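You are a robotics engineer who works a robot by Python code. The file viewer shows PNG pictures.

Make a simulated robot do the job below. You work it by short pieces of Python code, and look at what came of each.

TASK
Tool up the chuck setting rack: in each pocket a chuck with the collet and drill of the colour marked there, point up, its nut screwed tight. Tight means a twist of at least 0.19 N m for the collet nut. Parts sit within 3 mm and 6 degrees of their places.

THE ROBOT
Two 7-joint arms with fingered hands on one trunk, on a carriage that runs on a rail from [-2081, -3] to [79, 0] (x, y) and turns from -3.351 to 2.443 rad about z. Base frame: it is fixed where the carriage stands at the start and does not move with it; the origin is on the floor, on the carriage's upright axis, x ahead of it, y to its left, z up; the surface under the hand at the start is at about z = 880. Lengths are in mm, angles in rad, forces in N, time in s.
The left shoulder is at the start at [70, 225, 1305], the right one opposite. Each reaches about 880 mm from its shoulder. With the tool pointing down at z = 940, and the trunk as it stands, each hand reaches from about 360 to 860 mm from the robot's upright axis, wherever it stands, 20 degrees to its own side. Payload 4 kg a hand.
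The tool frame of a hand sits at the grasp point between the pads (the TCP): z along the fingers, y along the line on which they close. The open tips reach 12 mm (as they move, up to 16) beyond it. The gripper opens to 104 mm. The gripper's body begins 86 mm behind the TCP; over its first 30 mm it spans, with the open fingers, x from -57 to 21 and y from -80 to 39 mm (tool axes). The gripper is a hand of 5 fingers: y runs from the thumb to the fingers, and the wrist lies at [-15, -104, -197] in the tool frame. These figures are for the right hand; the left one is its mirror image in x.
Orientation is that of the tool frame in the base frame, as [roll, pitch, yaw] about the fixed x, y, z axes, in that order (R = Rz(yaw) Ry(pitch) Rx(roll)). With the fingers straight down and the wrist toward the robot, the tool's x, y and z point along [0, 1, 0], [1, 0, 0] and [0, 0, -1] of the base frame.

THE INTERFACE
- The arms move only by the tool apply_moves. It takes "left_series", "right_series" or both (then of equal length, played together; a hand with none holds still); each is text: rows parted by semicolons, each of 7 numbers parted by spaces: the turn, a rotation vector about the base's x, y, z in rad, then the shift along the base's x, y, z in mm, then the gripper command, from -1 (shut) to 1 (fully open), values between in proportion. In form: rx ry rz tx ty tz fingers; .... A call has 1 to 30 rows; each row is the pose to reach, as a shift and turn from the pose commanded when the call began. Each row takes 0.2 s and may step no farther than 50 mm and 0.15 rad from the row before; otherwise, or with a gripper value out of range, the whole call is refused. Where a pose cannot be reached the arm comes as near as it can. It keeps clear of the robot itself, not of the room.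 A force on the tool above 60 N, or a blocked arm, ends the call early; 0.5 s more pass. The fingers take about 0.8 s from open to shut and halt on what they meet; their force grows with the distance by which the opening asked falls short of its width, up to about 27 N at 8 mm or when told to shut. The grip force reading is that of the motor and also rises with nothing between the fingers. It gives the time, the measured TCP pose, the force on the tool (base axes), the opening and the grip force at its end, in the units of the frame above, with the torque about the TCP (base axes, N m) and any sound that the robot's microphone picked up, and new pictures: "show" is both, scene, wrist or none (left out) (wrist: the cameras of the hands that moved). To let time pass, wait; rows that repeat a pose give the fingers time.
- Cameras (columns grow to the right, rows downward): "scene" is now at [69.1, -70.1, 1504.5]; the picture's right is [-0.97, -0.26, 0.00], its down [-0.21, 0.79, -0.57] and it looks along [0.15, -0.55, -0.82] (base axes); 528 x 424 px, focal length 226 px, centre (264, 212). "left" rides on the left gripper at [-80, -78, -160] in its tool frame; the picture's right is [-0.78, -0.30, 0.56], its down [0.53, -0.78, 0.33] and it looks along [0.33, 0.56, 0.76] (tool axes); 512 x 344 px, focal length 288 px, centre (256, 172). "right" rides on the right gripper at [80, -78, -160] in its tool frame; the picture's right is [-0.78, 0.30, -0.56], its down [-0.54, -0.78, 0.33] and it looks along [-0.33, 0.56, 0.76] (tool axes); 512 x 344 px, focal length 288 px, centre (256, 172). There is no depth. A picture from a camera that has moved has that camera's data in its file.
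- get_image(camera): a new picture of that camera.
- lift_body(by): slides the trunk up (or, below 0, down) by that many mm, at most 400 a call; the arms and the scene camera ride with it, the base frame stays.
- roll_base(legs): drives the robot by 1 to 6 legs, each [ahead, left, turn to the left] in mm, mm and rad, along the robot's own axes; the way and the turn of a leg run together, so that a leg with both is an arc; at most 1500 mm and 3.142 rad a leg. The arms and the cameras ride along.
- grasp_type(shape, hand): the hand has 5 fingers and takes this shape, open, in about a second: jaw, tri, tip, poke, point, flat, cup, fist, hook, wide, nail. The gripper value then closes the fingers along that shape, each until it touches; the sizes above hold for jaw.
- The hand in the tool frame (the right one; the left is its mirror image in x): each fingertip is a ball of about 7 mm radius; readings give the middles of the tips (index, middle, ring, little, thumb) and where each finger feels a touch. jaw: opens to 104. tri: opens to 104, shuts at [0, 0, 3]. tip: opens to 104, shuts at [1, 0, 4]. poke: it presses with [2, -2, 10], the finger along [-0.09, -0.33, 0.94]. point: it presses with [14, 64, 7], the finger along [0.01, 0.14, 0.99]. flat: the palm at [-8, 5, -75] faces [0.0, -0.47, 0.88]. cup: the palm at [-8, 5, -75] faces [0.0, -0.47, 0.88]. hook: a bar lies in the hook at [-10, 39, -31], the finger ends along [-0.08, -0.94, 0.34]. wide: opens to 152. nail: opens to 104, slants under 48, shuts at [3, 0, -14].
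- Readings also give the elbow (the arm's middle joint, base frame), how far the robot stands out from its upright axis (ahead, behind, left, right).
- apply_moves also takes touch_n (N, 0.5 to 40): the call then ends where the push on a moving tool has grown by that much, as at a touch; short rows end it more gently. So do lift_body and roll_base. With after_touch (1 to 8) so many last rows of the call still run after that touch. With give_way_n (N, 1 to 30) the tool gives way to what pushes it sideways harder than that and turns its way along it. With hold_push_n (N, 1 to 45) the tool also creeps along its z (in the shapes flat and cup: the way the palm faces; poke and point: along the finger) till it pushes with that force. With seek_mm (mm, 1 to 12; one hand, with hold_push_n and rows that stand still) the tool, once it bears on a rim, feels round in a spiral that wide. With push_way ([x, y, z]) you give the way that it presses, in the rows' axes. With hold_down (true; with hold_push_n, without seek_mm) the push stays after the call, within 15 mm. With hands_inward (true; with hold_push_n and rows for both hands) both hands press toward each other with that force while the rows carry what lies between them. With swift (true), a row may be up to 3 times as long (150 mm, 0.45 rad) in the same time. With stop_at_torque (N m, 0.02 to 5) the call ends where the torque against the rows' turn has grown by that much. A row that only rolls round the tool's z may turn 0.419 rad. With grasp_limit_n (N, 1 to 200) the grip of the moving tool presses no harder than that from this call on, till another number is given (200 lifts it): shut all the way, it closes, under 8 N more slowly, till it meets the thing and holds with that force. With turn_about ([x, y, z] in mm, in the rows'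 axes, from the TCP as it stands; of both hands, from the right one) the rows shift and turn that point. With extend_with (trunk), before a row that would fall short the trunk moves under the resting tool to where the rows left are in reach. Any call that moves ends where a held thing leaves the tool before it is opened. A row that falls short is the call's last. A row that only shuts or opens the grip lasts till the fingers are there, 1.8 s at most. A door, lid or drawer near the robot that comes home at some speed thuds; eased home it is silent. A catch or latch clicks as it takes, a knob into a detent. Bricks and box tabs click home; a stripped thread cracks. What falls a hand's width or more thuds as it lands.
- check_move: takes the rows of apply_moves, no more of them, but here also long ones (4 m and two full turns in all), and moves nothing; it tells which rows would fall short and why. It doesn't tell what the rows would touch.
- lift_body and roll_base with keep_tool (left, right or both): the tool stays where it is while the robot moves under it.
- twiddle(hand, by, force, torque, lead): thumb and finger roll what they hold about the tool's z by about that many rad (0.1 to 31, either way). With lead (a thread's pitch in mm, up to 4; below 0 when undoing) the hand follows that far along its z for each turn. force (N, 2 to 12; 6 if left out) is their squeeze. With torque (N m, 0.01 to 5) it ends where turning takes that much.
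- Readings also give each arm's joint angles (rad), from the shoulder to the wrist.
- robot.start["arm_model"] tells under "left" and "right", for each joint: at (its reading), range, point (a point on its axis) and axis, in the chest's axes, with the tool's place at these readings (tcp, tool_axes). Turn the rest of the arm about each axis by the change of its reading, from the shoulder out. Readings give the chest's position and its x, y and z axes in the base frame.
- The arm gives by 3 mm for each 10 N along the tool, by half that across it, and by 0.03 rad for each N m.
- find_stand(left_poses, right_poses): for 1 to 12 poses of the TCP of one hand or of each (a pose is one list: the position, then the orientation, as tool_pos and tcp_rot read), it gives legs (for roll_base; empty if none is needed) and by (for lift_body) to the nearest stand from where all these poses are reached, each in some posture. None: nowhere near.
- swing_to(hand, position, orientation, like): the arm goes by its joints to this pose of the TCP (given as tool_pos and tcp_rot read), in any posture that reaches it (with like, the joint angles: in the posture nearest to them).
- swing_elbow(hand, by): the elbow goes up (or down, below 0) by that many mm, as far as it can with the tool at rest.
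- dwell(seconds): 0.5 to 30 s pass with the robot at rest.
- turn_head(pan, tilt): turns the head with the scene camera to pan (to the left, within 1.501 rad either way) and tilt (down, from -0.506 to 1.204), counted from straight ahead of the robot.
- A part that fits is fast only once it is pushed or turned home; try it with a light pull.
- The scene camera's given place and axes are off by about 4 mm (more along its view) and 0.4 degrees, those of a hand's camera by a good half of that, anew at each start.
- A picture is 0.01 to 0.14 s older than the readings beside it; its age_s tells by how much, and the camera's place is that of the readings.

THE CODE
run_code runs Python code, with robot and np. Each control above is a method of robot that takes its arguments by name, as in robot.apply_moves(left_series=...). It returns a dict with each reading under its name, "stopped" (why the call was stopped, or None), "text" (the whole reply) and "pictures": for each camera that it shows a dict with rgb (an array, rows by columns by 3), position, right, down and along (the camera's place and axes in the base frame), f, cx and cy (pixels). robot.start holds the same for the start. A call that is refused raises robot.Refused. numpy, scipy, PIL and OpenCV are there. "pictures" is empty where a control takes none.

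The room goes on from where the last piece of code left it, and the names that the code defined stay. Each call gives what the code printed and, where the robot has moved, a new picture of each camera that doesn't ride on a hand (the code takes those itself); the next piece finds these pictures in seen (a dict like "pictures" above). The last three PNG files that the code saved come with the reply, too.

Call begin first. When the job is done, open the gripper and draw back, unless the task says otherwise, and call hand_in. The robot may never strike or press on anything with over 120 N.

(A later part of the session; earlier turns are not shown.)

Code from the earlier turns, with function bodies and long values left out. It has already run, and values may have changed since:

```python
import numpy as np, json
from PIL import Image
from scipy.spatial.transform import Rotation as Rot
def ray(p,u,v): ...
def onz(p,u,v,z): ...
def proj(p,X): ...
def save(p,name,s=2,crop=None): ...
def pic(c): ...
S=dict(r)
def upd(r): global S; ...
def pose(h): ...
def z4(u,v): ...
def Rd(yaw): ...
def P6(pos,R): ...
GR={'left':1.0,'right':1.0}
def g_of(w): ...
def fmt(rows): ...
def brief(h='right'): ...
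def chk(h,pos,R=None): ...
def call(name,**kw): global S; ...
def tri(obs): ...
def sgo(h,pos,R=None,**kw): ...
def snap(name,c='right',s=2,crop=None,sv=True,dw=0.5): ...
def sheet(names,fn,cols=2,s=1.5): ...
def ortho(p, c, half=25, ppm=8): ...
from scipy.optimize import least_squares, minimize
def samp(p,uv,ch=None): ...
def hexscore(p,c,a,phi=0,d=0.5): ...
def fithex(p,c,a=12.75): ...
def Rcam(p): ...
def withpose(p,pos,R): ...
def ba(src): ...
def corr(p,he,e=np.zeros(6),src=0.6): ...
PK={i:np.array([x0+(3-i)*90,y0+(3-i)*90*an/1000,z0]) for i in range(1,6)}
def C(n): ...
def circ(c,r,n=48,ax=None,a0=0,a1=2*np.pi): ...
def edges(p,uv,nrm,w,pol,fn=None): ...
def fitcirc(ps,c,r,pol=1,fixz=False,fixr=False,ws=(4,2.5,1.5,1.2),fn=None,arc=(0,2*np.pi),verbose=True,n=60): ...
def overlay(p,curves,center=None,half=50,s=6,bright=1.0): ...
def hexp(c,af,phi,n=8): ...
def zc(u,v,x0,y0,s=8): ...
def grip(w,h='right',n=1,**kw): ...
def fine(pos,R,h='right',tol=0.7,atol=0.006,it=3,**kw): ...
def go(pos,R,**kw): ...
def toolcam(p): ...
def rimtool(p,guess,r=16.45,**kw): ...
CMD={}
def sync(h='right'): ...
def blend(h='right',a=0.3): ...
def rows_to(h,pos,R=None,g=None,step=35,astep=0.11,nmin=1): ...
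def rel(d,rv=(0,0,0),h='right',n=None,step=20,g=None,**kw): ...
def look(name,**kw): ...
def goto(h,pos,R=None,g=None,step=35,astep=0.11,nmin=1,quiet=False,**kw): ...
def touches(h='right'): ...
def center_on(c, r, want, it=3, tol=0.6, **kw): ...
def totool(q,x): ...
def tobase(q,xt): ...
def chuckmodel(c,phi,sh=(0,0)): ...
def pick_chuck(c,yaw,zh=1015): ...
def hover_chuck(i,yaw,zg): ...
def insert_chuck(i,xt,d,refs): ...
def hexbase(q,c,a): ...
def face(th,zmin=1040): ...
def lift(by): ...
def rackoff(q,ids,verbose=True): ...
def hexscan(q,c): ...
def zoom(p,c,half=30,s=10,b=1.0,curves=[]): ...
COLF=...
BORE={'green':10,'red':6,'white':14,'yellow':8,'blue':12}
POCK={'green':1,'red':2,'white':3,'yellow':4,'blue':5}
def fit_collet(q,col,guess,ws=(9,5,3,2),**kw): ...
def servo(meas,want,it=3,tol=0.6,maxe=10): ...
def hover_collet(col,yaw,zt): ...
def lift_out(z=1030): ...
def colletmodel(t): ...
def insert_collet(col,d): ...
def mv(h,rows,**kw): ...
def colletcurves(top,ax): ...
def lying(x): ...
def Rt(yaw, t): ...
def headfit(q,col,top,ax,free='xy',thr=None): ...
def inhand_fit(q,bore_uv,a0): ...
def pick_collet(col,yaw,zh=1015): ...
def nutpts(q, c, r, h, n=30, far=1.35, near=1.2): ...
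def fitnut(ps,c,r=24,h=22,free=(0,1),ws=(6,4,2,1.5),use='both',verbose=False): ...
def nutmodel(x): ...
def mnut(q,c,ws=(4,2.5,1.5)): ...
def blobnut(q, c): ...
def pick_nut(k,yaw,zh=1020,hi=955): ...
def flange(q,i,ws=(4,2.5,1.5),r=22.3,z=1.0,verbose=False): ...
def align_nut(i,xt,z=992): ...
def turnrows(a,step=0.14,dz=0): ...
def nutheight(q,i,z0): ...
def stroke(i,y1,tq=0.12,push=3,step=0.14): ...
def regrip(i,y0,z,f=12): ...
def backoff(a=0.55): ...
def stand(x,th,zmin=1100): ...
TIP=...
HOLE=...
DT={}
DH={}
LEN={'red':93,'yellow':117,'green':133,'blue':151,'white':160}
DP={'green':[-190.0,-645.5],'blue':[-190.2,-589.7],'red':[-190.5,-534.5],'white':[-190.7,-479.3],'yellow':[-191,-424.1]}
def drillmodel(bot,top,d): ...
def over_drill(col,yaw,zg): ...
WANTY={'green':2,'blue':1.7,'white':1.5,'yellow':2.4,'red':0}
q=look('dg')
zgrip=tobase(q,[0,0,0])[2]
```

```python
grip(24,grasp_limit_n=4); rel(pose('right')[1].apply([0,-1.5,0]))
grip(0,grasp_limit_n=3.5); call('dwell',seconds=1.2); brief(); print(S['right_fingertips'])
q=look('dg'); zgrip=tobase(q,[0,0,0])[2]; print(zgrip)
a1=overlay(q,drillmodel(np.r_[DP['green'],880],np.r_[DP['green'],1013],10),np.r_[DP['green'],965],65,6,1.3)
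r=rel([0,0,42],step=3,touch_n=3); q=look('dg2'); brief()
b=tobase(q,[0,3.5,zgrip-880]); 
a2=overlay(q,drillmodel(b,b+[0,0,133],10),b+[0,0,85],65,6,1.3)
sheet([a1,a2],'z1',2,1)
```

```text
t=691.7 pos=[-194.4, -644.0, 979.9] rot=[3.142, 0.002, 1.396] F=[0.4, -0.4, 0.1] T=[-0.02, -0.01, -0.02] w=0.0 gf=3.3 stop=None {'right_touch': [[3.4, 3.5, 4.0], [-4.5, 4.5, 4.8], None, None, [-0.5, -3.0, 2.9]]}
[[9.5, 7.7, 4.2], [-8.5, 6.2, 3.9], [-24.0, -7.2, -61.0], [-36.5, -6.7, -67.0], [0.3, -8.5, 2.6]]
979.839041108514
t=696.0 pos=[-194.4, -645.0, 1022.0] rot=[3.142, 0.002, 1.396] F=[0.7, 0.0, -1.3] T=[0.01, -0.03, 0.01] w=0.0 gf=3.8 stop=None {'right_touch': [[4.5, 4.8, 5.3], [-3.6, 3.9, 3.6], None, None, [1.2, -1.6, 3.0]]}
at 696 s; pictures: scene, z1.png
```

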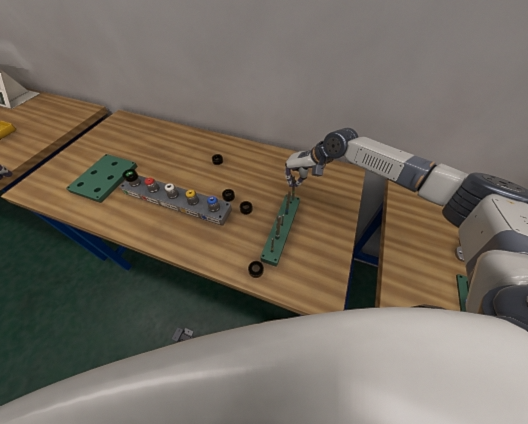

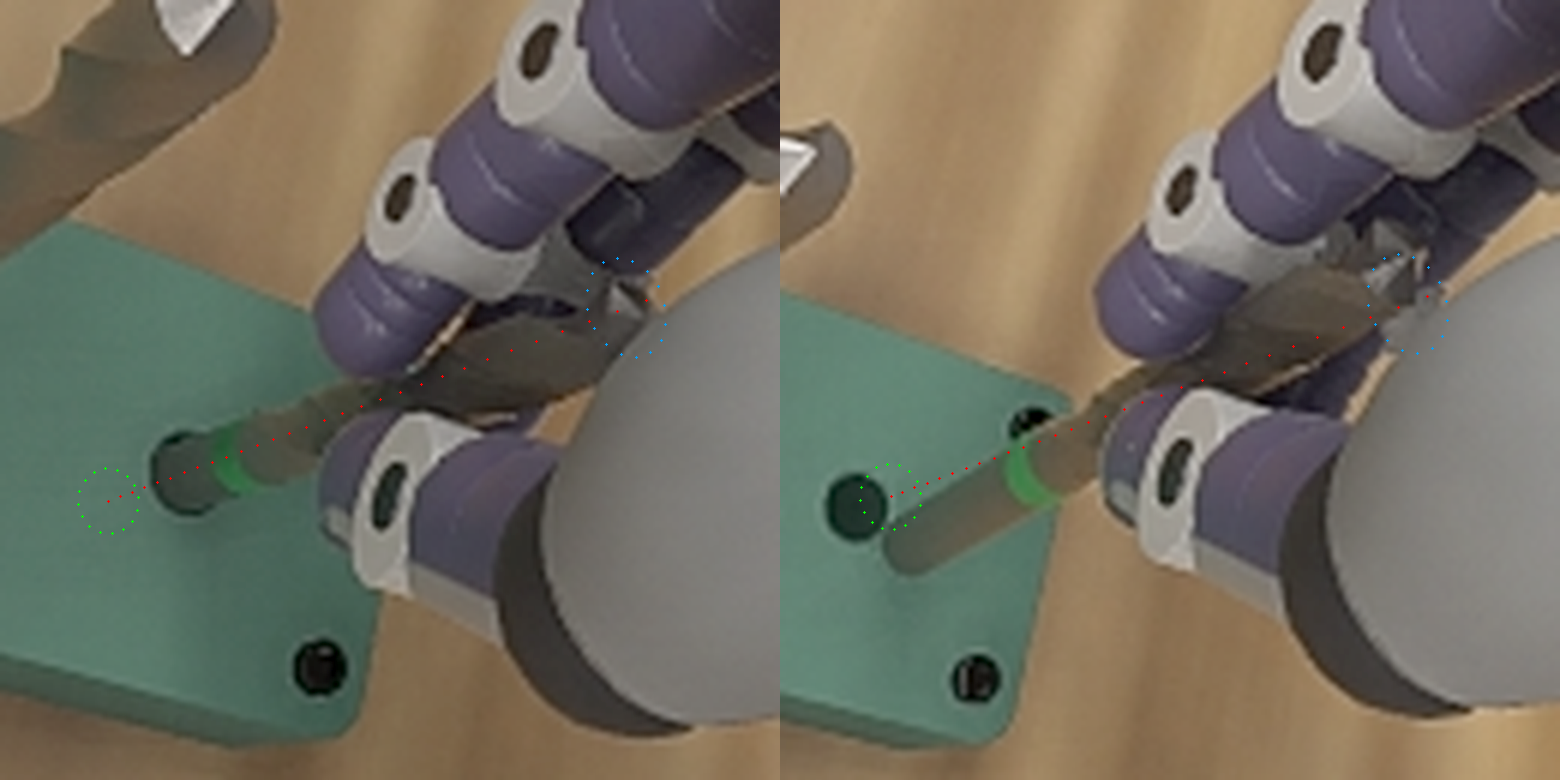

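```python
def dzoom(q,c=(225,232),half=45,s=10,curves=[]): return overlay(toolcam(q),curves,c,half,s,1.2)
call('dwell',seconds=3); qa=look('t')
rel([0,0,80],step=10); qb=look('t'); brief()
sheet([dzoom(qa,(235,228),55,7),dzoom(qb,(235,228),55,7)],'z1',2,1)
```

```text
t=702.0 pos=[-192.4, -646.1, 1102.0] rot=[3.142, 0.002, 1.396] F=[-0.6, 0.0, -0.6] T=[0.02, 0.02, 0.01] w=0.0 gf=3.9 stop=None {'right_touch': [[5.0, 5.9, 4.9], [-4.3, 3.8, 3.7], None, None, [0.1, -1.2, 2.7]]}
at 702 s; pictures: scene, z1.png
```

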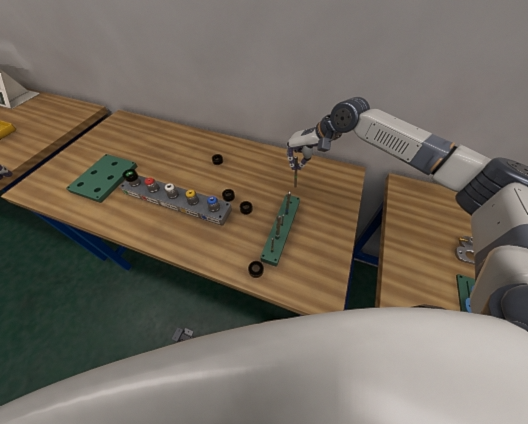

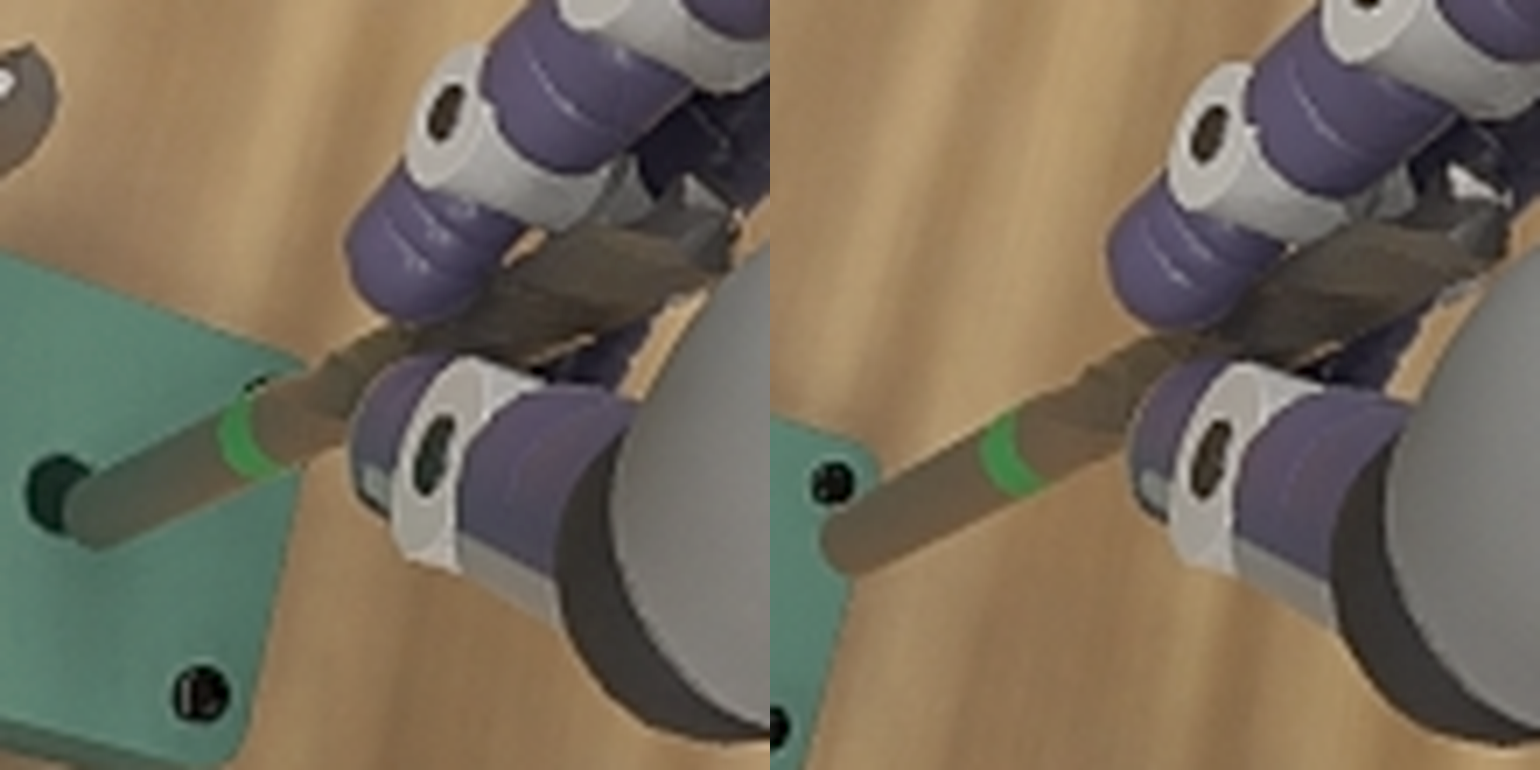

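```python
def band(q,col,c=(216,236),h=22):
    a=q['rgb'][c[1]-h:c[1]+h,c[0]-h:c[0]+h].astype(np.float32)
    if col=='green': w=np.clip((a[...,1]-np.maximum(a[...,0],a[...,2]))-30,0,None)
    if col=='red': w=np.clip(a[...,0]-2*a[...,1],0,None)
    if col=='blue': w=np.clip(a[...,2]-a[...,0]-45,0,None)
    if col=='yellow': w=np.clip(a[...,1]-2.2*a[...,2],0,None)
    if col=='white': w=np.clip(a[...,2]-130,0,None)
    yy,xx=np.mgrid[:2*h,:2*h]
    return np.array([(w*xx).sum()/w.sum()+c[0]-h+0.5,(w*yy).sum()/w.sum()+c[1]-h+0.5])
print(band(C('dg2'),'green',h=10),band(qa,'green',h=10),band(qb,'green',h=10))
for k in range(5):
    q=look('t',dw=4); print(band(q,'green',h=10),S['right_fingertips'][:2],S['right_fingertips'][4])
sheet([dzoom(qb,(235,228),55,7),dzoom(q,(235,228),55,7)],'z1',2,1)
```

```text
[216.636 238.723] [214.519 236.452] [213.543 238.812]
[213.512 238.785] [[10.8, 7.7, 5.6], [-8.5, 5.9, 4.3]] [0.1, -8.2, 3.0]
[213.516 238.745] [[10.8, 7.7, 5.6], [-8.5, 5.9, 4.3]] [0.1, -8.2, 3.0]
[213.519 238.804] [[10.8, 7.7, 5.6], [-8.5, 5.9, 4.3]] [0.1, -8.2, 3.0]
[213.542 238.827] [[10.8, 7.7, 5.6], [-8.5, 5.9, 4.3]] [0.1, -8.2, 3.0]
[213.527 238.816] [[10.8, 7.7, 5.6], [-8.5, 5.9, 4.3]] [0.1, -8.2, 3.0]
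at 722 s; pictures: scene, z1.png
```

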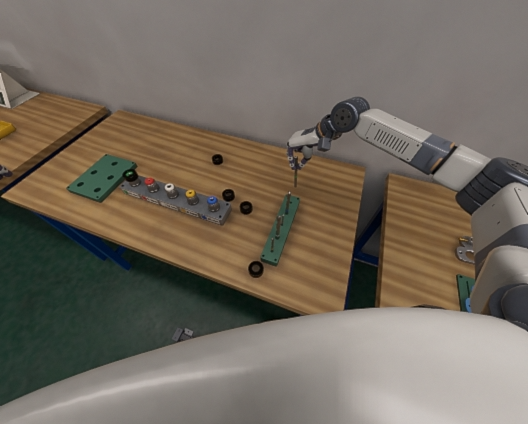

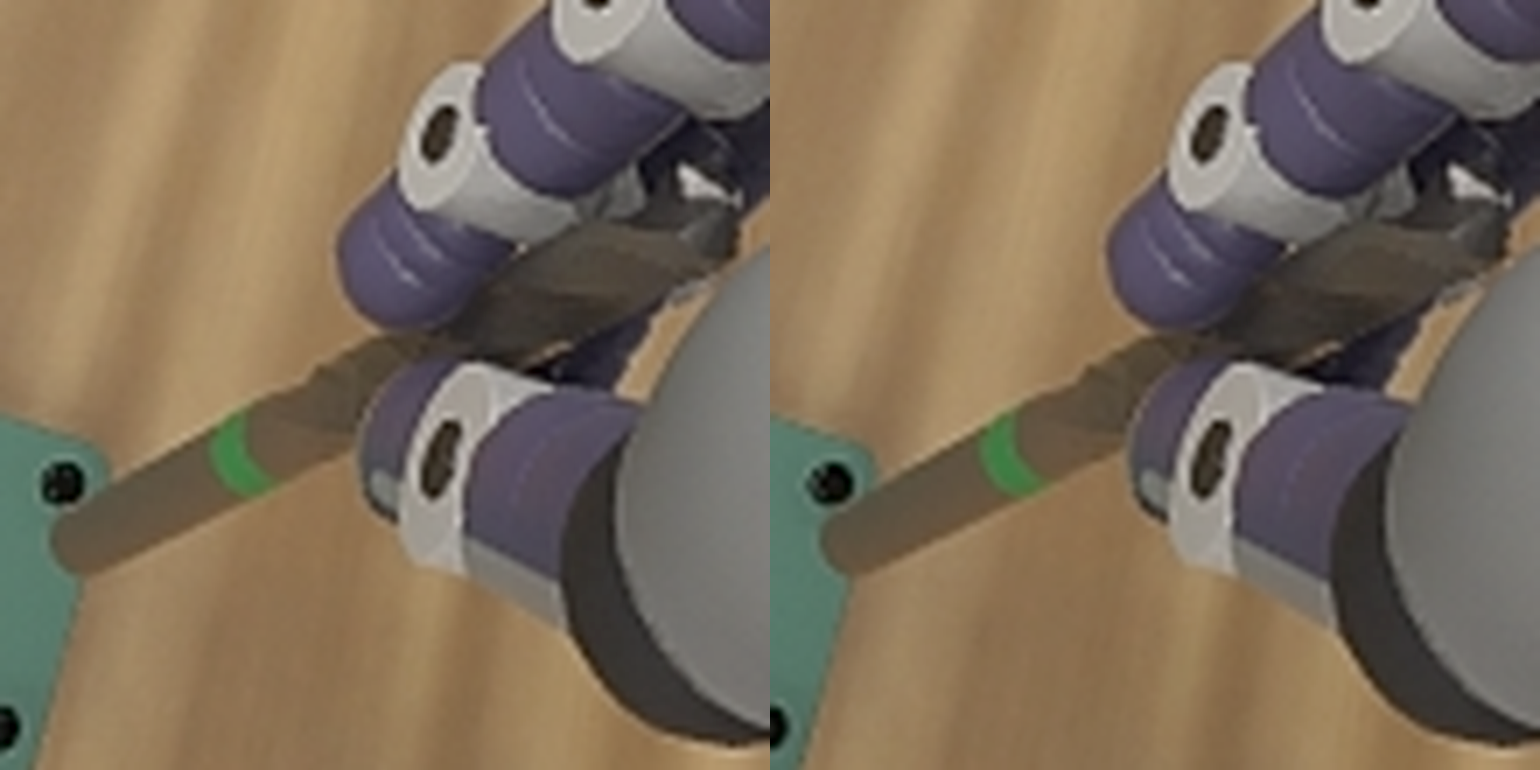

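```python
go([-60,-600,1100],Rd(1.0),step=12,astep=0.05)
stand(70,-1.0,1090)
go([PK[1][0],PK[1][1],1100],Rd(0.9),step=12,astep=0.05)
q=look('dh'); brief(); print(band(q,'green',h=12))
Image.fromarray(dzoom(q,(215,235),50,12)).save('z1.png')
```

```text
base [71.4, 2.5, -1.009] [342.2, -598.8, 1099.7] [-73.4, -500.3, 1284.6] [70.5, -0.6, 1400.3]
t=731.7 pos=[429.9, -512.6, 1100.6] rot=[3.138, 0.0, 0.909] F=[-1.1, -0.6, 0.1] T=[-0.03, 0.02, 0.02] w=0.0 gf=3.2 stop=None {'right_touch': [[5.3, 6.0, 4.9], [-3.8, 4.1, 3.9], None, None, [-0.5, -2.7, 3.8]]}
[213.478 239.471]
at 732 s; pictures: scene, z1.png
```

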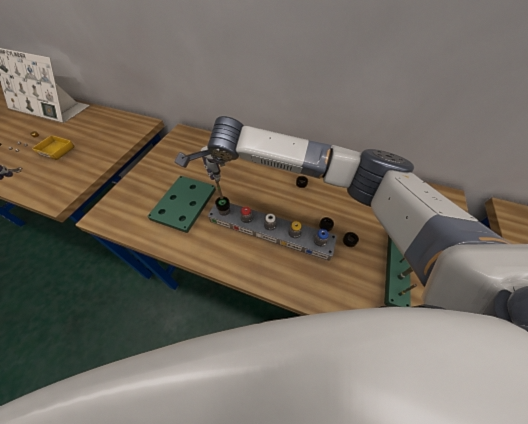

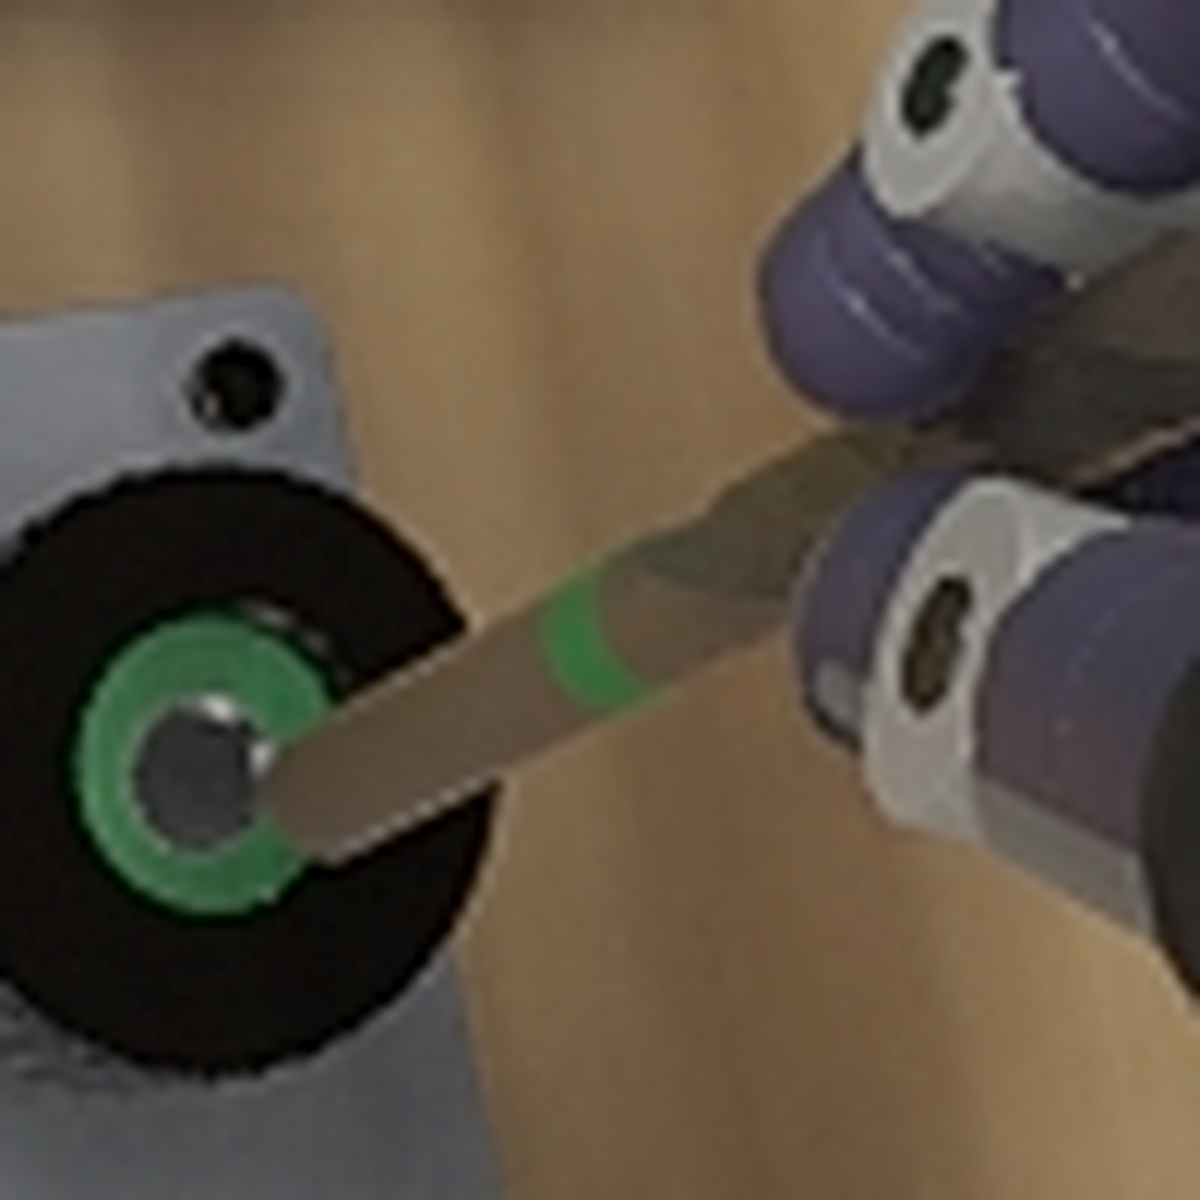

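```python
def fitdrill(q,d,G,L,B0,ws=(2.5,1.5,1.2),smax=40,verbose=True):
    # tool frame. G: point of the axis between the fingertips, L: from there to the shank's end, B0: guess of the end
    tc=toolcam(q); G=np.array(G,float); cam=tc['position']
    v=G-cam; e=np.cross(v,[0,0,1]); e/=np.linalg.norm(e)
    def geo(x):
        g=G+e*x[2]; B=np.array([x[0],x[1],g[2]+np.sqrt(L*L-(x[0]-g[0])**2-(x[1]-g[1])**2)]); return B,(g-B)/L
    def pts(x):
        B,a=geo(x); w=cam-B; w-=a*(w@a); w/=np.linalg.norm(w); s=np.cross(a,w)
        ss=np.linspace(2,smax,20); P=[];N=[]
        for sg in (1,-1):
            P+=[B+a*t+sg*s*d/2 for t in ss]; N+=[sg*s]*len(ss)
        for t in np.linspace(-1.2,1.2,15):
            n=w*np.cos(t)+s*np.sin(t); P.append(B+n*d/2*0.95); N.append(n)
        return np.array(P),np.array(N),a
    x=np.array([B0[0],B0[1],0.0])
    for w_ in ws:
        P,N,a=pts(x); uv=proj(tc,P)
        T=np.where(np.arange(len(P))[:,None]<40,a,np.cross(a,N)); t2=proj(tc,P+0.1*T)-uv
        n2=np.stack([t2[:,1],-t2[:,0]],1); n2/=np.linalg.norm(n2,axis=1)[:,None]; n2*=np.sign(((proj(tc,P+N)-uv)*n2).sum(1))[:,None]
        E,ok=edges(tc,uv,n2,w_,0)
        o=least_squares(lambda y:np.r_[((proj(tc,pts(y)[0])-E)*n2).sum(1)[ok],y[2]*0.7],x,loss='cauchy',f_scale=0.4); x=o.x
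    B,a=geo(x)
    if verbose: print('  drill end',B,'axis',a,'goff',round(x[2],2),'n',ok.sum(),'mad',round(float(np.median(np.abs(o.fun))),2))
    return B,a,pts(x)[0]
def endguess(q,uv,G,L):
    o,dd=ray(toolcam(q),*uv); f=o-np.array(G); b=f@dd; return o+dd*(-b+np.sqrt(b*b-f@f+L*L))
G=np.array([0.6,2.8,4.0]); L=zgrip-4-880.3
B0=endguess(q,(191.5,251.7),G,L); print(B0)
B,a,P=fitdrill(q,10,G,L,B0)
Image.fromarray(dzoom(q,(232,228),60,10,drillmodel(B,B+a*133,10)+[P])).save('z1.png')
```

```text
[-1.08  -6.082 99.11 ]
  drill end [-0.722 -6.137 99.027] axis [ 0.022  0.101 -0.995] goff 1.04 n 51 mad 0.21
at 732 s; pictures: z1.png
```

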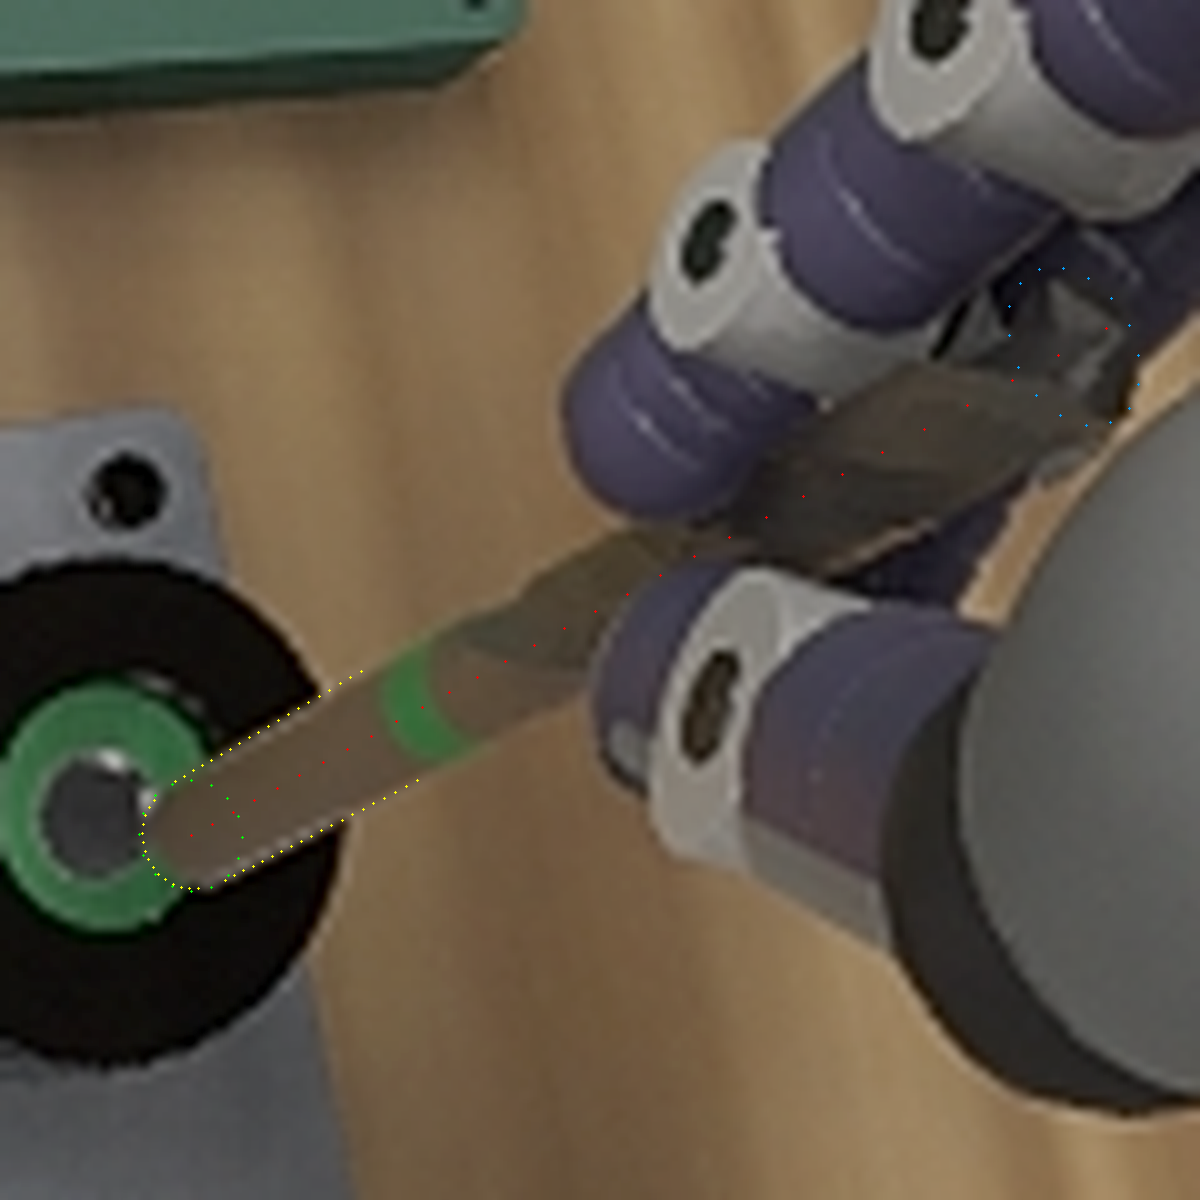

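```python
def plumb(a,yaw):
    R0=Rd(yaw); ab=R0.apply(a); v=np.cross(ab,[0,0,1]); s=np.linalg.norm(v)
    return Rot.from_rotvec(v/s*np.arcsin(s))*R0
ZC=969.0
def borefit(q,col,arc=None):
    i=POCK[col]
    n=fitnut([q],PK[i]+[0,0,55.3],24.8,22.3,ws=(4,2.5,1.5))[:3]
    c=np.r_[n[:2],ZC]; v=c-q['position']; an=np.arctan2(v[1],v[0])+np.pi
    b=fitcirc([q],c,BORE[col]/2+1.25,pol=1,fn=COLF[col],fixr=True,fixz=True,ws=(2,1.5,1.2),arc=(an-1.9,an+1.9),verbose=False)[:3]
    return n,b
def drill_view(col,G,L,B,name='z1'):
    q=look('t'); d=BORE[col]
    B,a,P=fitdrill(q,d,G,L,B); n,b=borefit(q,col)
    Bb=tobase(q,B); ab=tobase(q,B+a)-Bb
    print('  end',Bb,'axis',ab,'nut',n[:2],'bore',b[:2],'d_nut',(n-Bb)[:2],'d_bore',(b-Bb)[:2])
    Image.fromarray(overlay(q,drillmodel(Bb,Bb+ab*LEN[col],d)+[circ(b,d/2+1.25,24),circ(n,24.8),circ(n,12.5,30)],Bb+[0,0,12],42,11,1.3)).save(name+'.png')
    return B,a,Bb,ab,n,b
R=plumb(a,0.9)
go(np.r_[PK[1][:2],ZC+14]-R.apply(B),R,step=8,astep=0.04)
B,a,Bb,ab,n,b=drill_view('green',G,L,B)
```

```text
drill end [-1.339 -5.931 99.086] axis [ 0.023  0.094 -0.995] goff 0.42 n 46 mad 0.18
  end [ 427.166 -514.507  982.597] axis [-0.001  0.009  1.   ] nut [ 429.414 -514.189] bore [ 428.799 -513.944] d_nut [2.247 0.318] d_bore [1.633 0.562]
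at 733 s; pictures: scene, z1.png
```

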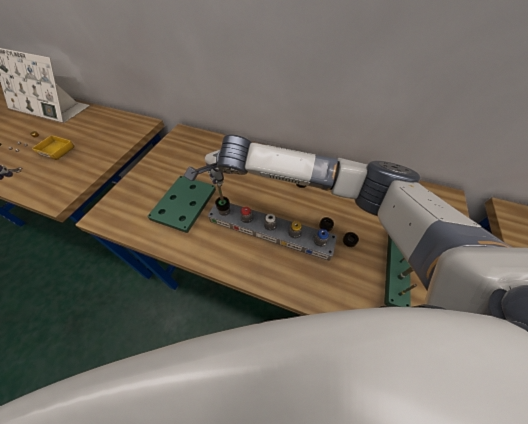

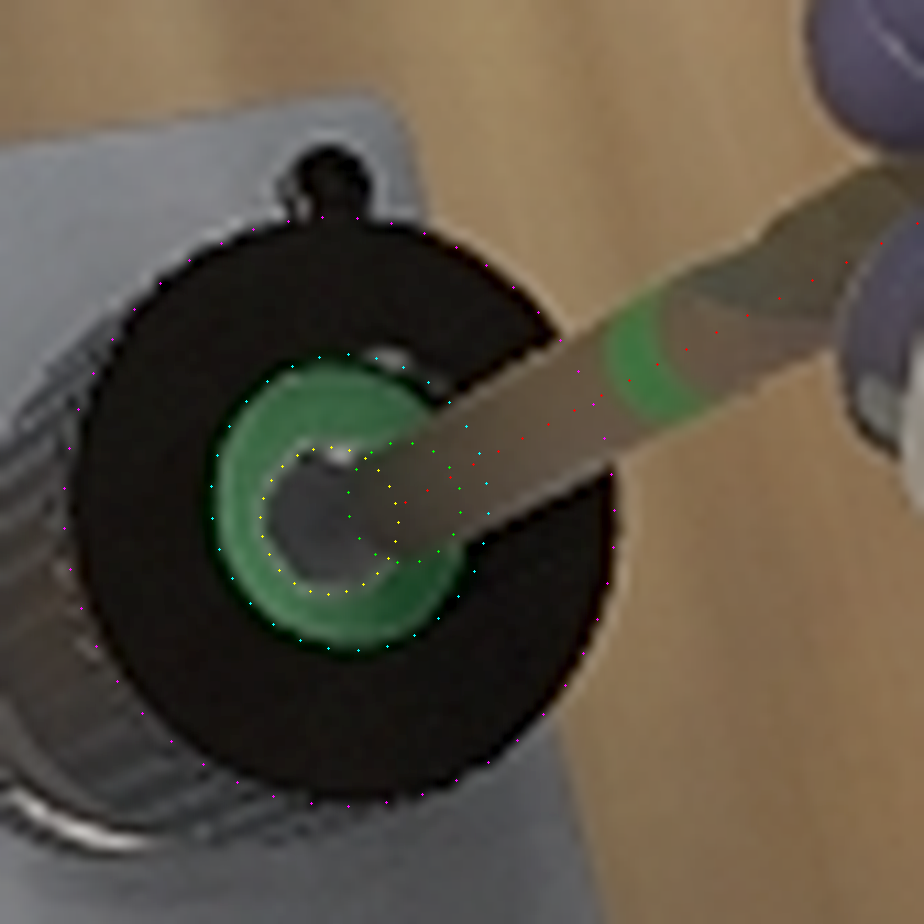

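```python
def drill_in(col,B,tgt_d,depth=46):
    i=POCK[col]
    rel([tgt_d[0],tgt_d[1],-9],n=2)
    for k in range(4):
        q=look('t'); n,b=borefit(q,col); Bb=tobase(q,B); d=((n+b)/2-Bb); d[2]=0; print('  end',Bb,'d',d[:2],'nut-bore',(n-b)[:2])
        if np.linalg.norm(d)<0.5 or k==3: break
        assert np.linalg.norm(d)<5
        rel(d*0.85)
    r=rel([0,0,-10],n=10,touch_n=2); q=look('t'); Bb=tobase(q,B); print('end now',Bb,r['stopped'],S['right_ft_force'])
    Image.fromarray(overlay(q,drillmodel(Bb,Bb+[0,0,LEN[col]],BORE[col]),Bb+[0,0,30],55,9,1.3)).save('z1.png')
    return r['stopped'],Bb
st,Bb=drill_in('green',B,(n+b)/2-Bb)
```

```text
end [ 429.017 -514.783  974.027] d [-0.185  0.264] nut-bore [ 0.592 -0.32 ]
end now [ 429.353 -515.023  963.808] None [-0.5, -0.3, -0.5]
at 738 s; pictures: scene, z1.png
```

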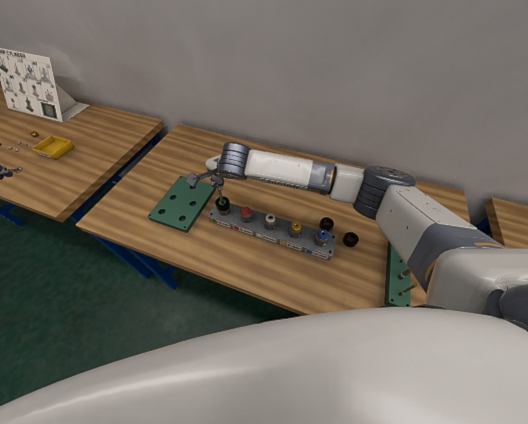

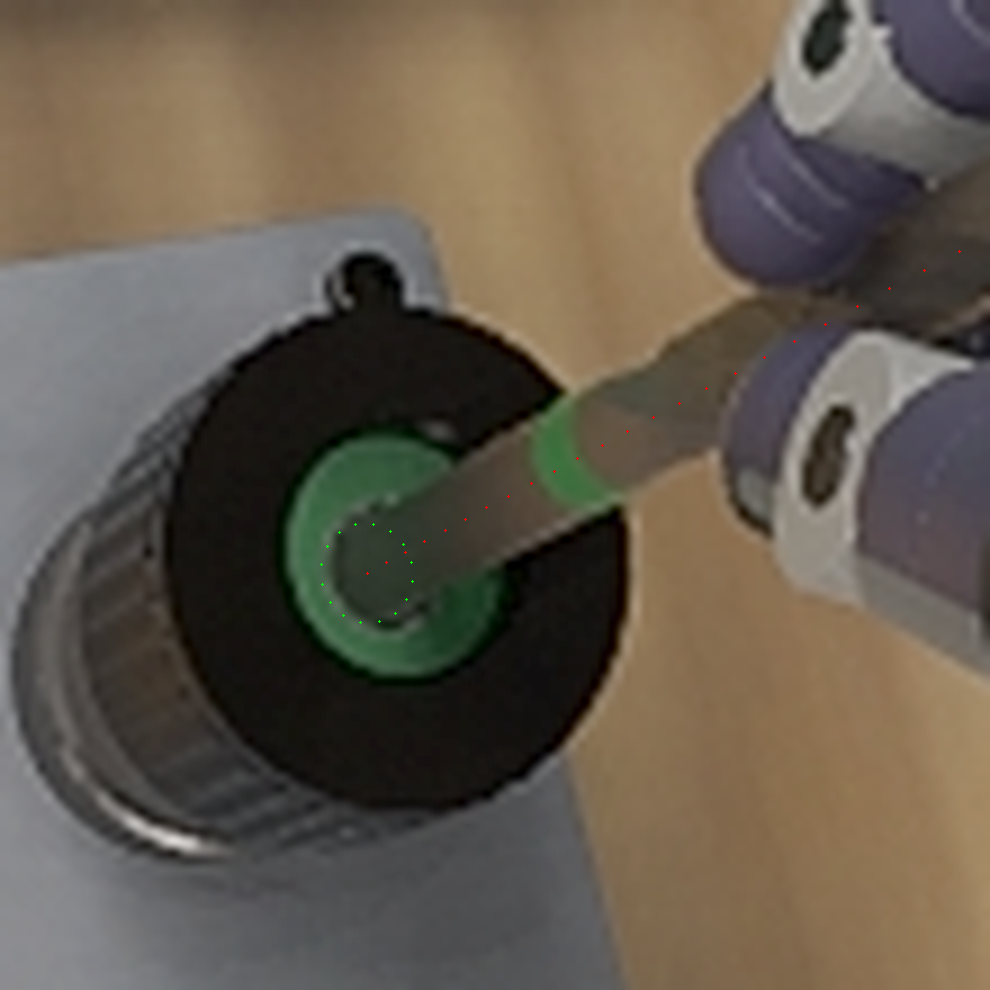

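```python
r=rel([0,0,-42],n=28,touch_n=2.2); q=look('t'); Bb=tobase(q,B); print('end now',Bb,r['stopped']); brief(); print(band(q,'green',h=12))
Image.fromarray(overlay(q,drillmodel(Bb,Bb+[0,0,133],10),Bb+[0,0,60],55,9,1.3)).save('z1.png')
```

```text
end now [ 430.631 -514.256  927.306] stopped in row 28 (right hand): the force on the tool changed by as much as was asked; the commanded pose now lies on the row's line, as far along as the tool got
t=744.2 pos=[427.5, -511.7, 1026.6] rot=[3.039, -0.017, 0.9] F=[0.1, -0.6, 0.7] T=[0.01, 0.02, -0.03] w=0.0 gf=4.2 stop=None {'right_touch': [[5.0, 5.6, 4.7], [-4.0, 4.2, 5.1], None, None, [0.3, -2.0, 3.9]]}
[205.373 234.991]
at 744 s; pictures: scene, z1.png
```

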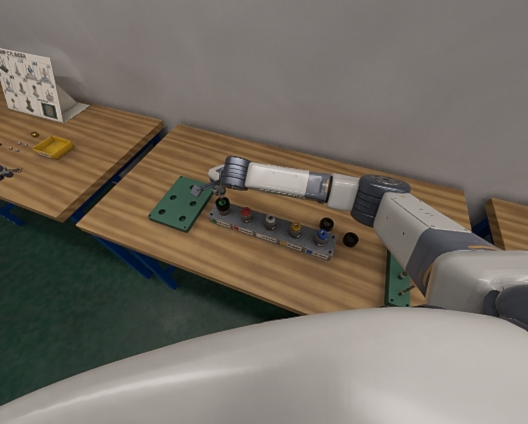

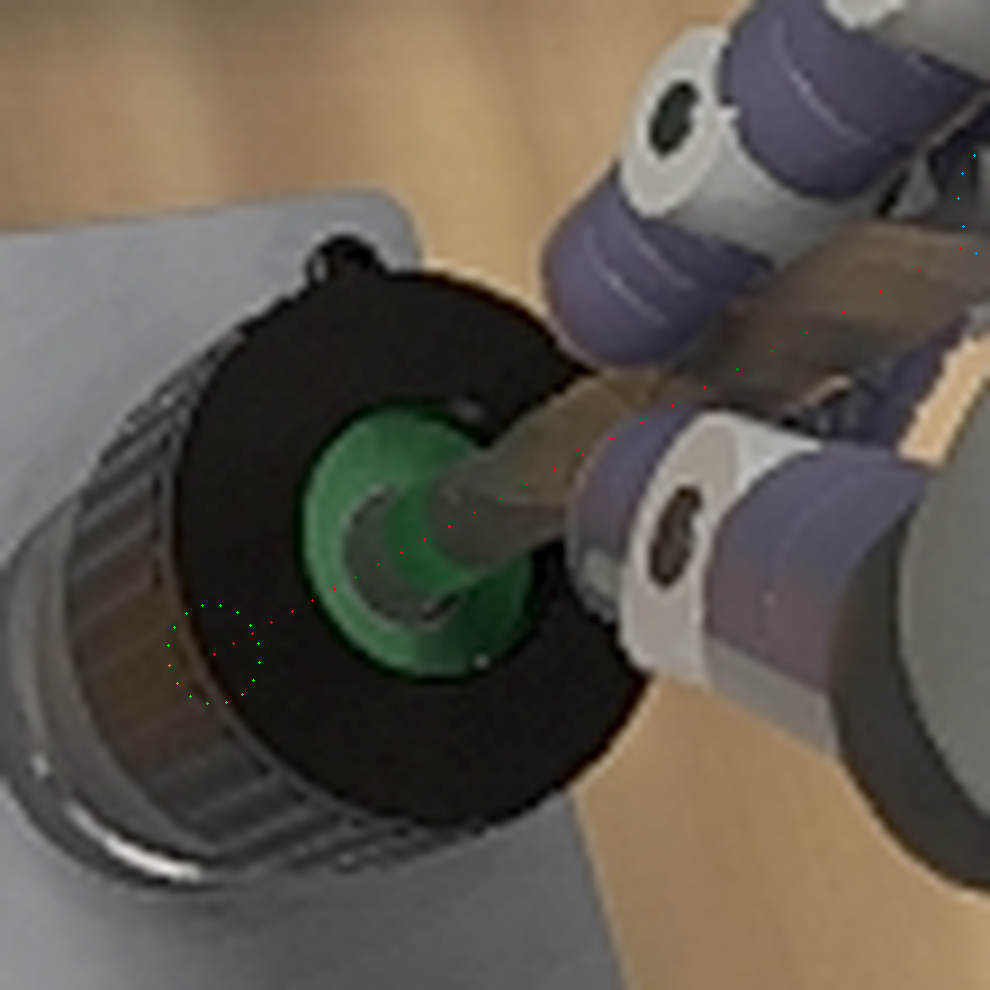

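```python
def let_drill():
    grip(16); grip(40); rel([0,0,1115-CMD['right'][0][2]],step=15,touch_n=3)
let_drill()
q=look('t'); save(q,'z2',1.5)
TT=np.radians(35); GP=np.array([0,-0.6,3.4])
def side_pose(i,yaw,t=None,z=962.7):
    R=Rt(yaw,TT if t is None else t); return np.r_[PK[i][:2],z]-R.apply(GP),R
pos,R=side_pose(1,1.35)
print(chk('right',pos,R)[:300]); print(chk('right',*side_pose(1,0.4))[:300])
go(pos+[0,0,150],R,g=g_of(74))
r=go(pos+[0,0,45],R,step=8,touch_n=2.5); q=look('t'); brief(); print(S['right_elbow']); save(q,'t',2)
```

```text
every row is in reach
right fingertips at the last pose, as now bent (base frame): [[457.0, -512.0, 967.0], [453.0, -527.0, 956.0], [410.0, -566.0, 996.0], [406.0, -578.0, 995.0], [401.0, -508.0, 962.0]]
every row is in reach
right fingertips at the last pose, as now bent (base frame): [[446.0, -536.0, 967.0], [432.0, -542.0, 956.0], [375.0, -529.0, 996.0], [363.0, -533.0, 995.0], [417.0, -489.0, 962.0]]
t=757.8 pos=[428.2, -515.6, 1008.9] rot=[3.141, -0.612, 1.35] F=[-0.2, 0.6, -0.2] T=[-0.02, -0.02, 0.0] w=73.2 gf=0.0 stop=None {}
[35.3, -440.9, 1221.0]
at 758 s; pictures: scene, z2.png, t.png
```

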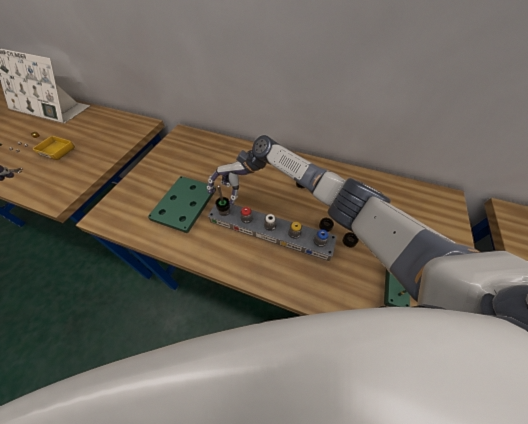

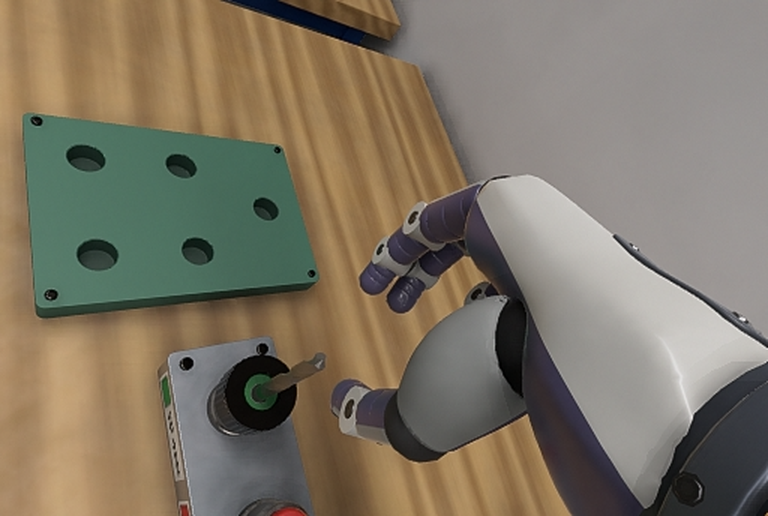

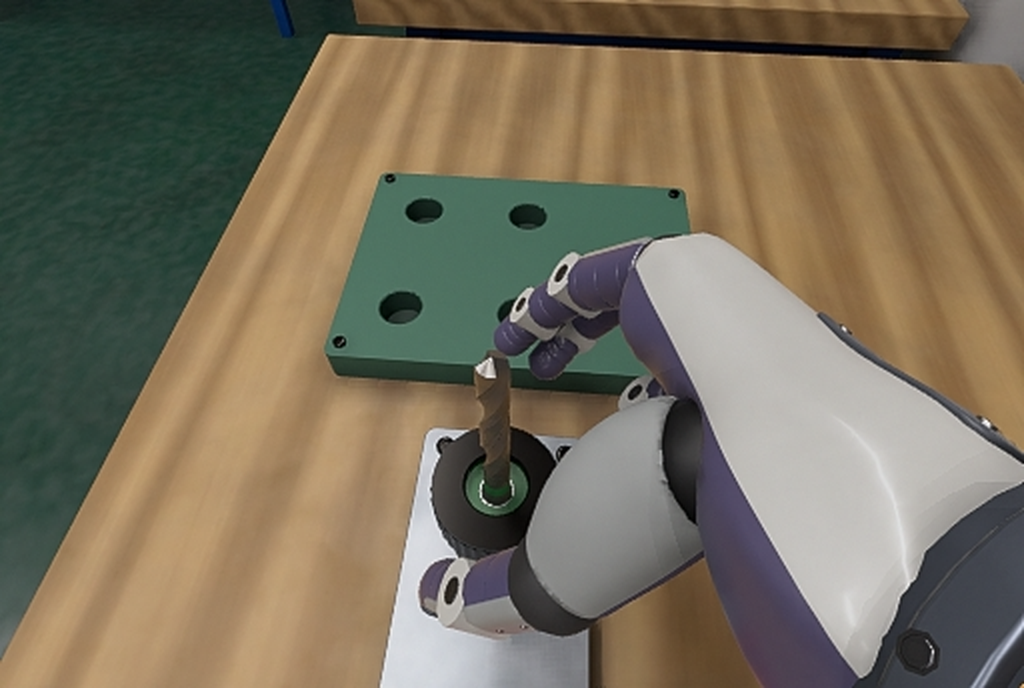

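```python
def nuttop(q,i,z=973.8):
    c=np.r_[PK[i][:2],z]; v=c-q['position']; an=np.arctan2(v[1],v[0])
    return fitcirc([q],c,24.6,pol=1,fn=lambda V:np.log(V.mean(-1)+25)*60,fixr=True,fixz=True,ws=(5,3,2,1.3),arc=(an-0.9,an+2.0),verbose=False)[:3]
def side_center(i,R,tol=0.8):
    for k in range(4):
        q=look('t'); n=nuttop(q,i); g=tobase(q,GP); e=n-[0,0,11.1]-g; print('  e',e)
        if np.linalg.norm(e[:2])<tol and abs(e[2])<1.5 or k==3: break
        assert np.linalg.norm(e)<6
        rel(e*[0.85,0.85,0.6])
    Image.fromarray(overlay(q,[circ(n,24.6),circ(n,12.3,24)],n,60,7,1.5)).save('z1.png')
    return n
r=go(pos,R,step=6,touch_n=2.5); assert not r['stopped']
n=side_center(1,R)
grip(58); grip(0,grasp_limit_n=18); grip(0,n=3); call('dwell',seconds=1.5); brief()
q=look('t'); save(q,'t',2)
```

```text
e [1.767 1.591 0.65 ]
  e [ 1.483  0.272 -0.301]
  e [ 0.18  -0.262  0.005]
t=767.9 pos=[430.7, -514.4, 964.9] rot=[-3.141, -0.612, 1.349] F=[-0.2, 1.4, -0.7] T=[-0.01, 0.01, 0.01] w=40.4 gf=17.4 stop=None {'right_touch': [[8.2, 22.9, 4.0], [-7.8, 23.4, 4.1], None, None, [0.2, -26.4, 2.4]]}
at 768 s; pictures: scene, z1.png, t.png
```

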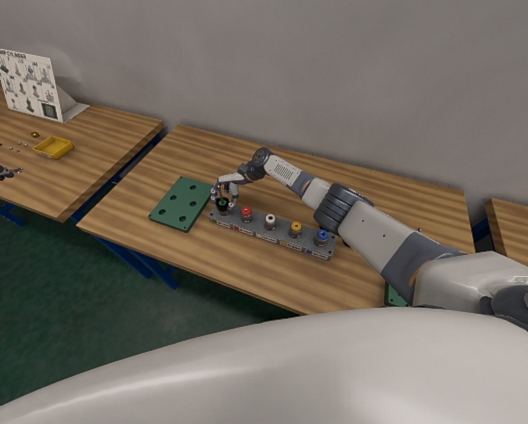

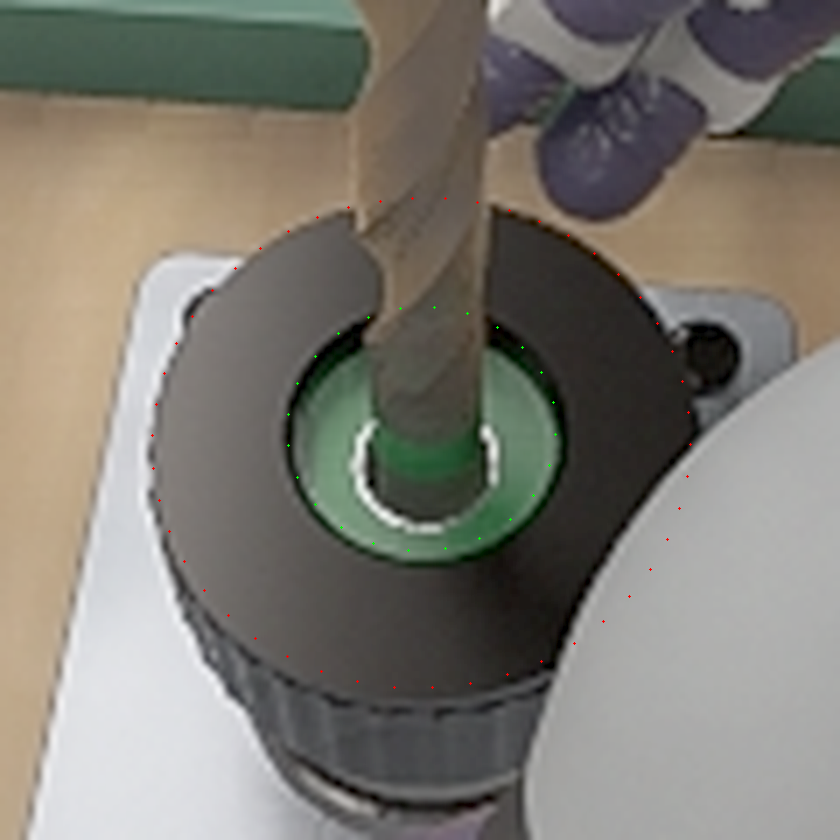

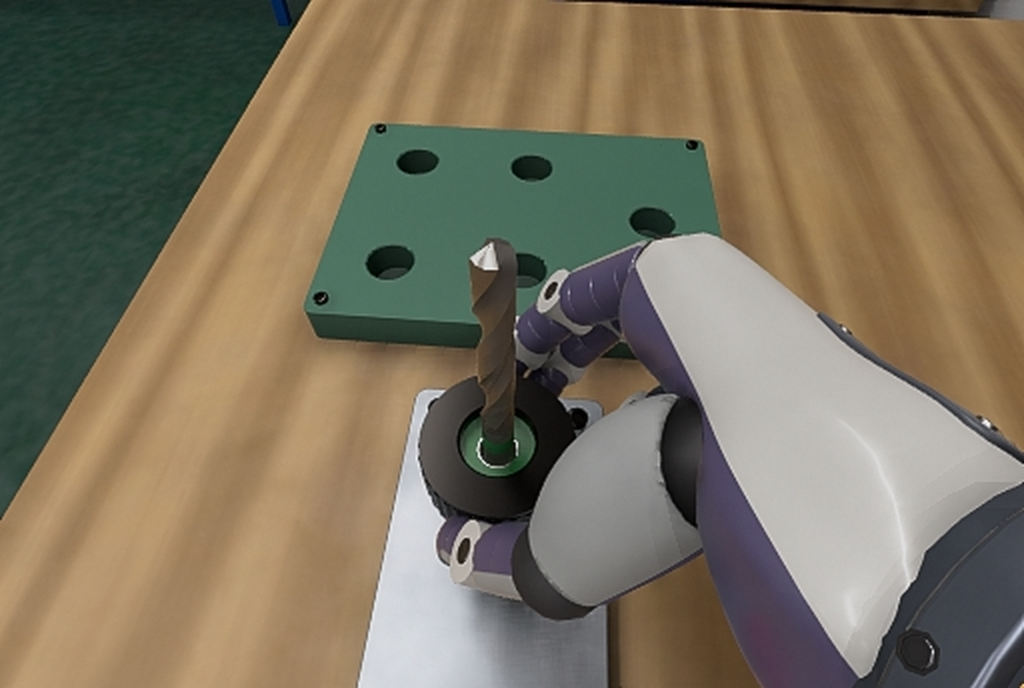

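```python
def meanFT(n=4):
    T=[];F=[]
    for k in range(n):
        r=call('dwell',seconds=0.5); T.append(r['right_torque']); F.append(r['right_ft_force'])
    return np.mean(F,0),np.mean(T,0)
def turn_side(a,step=0.05,**kw):
    p0,R0=CMD['right']; off=R0.apply(GP+[0,-0.4,0]); n=max(1,int(np.ceil(abs(a)/step))); rows=[]
    for k in range(n):
        an=a*(k+1)/n; d=off-Rot.from_rotvec([0,0,an]).apply(off); rows.append([0,0,an,*d,GR['right']])
    return mv('right',rows,**kw)
def yawnow(): return np.arctan2(*pose('right')[1].apply([1,0,0])[[1,0]])
def axis_torque(n=4):
    F,T=meanFT(n); off=pose('right')[1].apply(GP)
    return (T-np.cross(off,F))[2],F
y0=yawnow(); print(axis_torque())
for k in range(16):
    r=turn_side(-0.1 if k<4 else -0.05,stop_at_torque=0.25)
    t,F=axis_torque(3); print(f'{y0-yawnow():.3f} T={t:.3f}',F,r['stopped'])
    if t>0.27 or r['stopped'] or yawnow()<0.35: break
```

```text
(np.float64(-1.384966694890647), array([-0.725,  0.475, -0.175]))
0.100 T=-2.901 [-1.433  0.267  0.667] None
0.192 T=-0.744 [-0.467 -0.767  0.133] None
0.299 T=-1.498 [-0.733  0.133  0.1  ] None
0.394 T=0.896 [-0.233 -1.933 -0.233] None
at 780 s; pictures: scene
```

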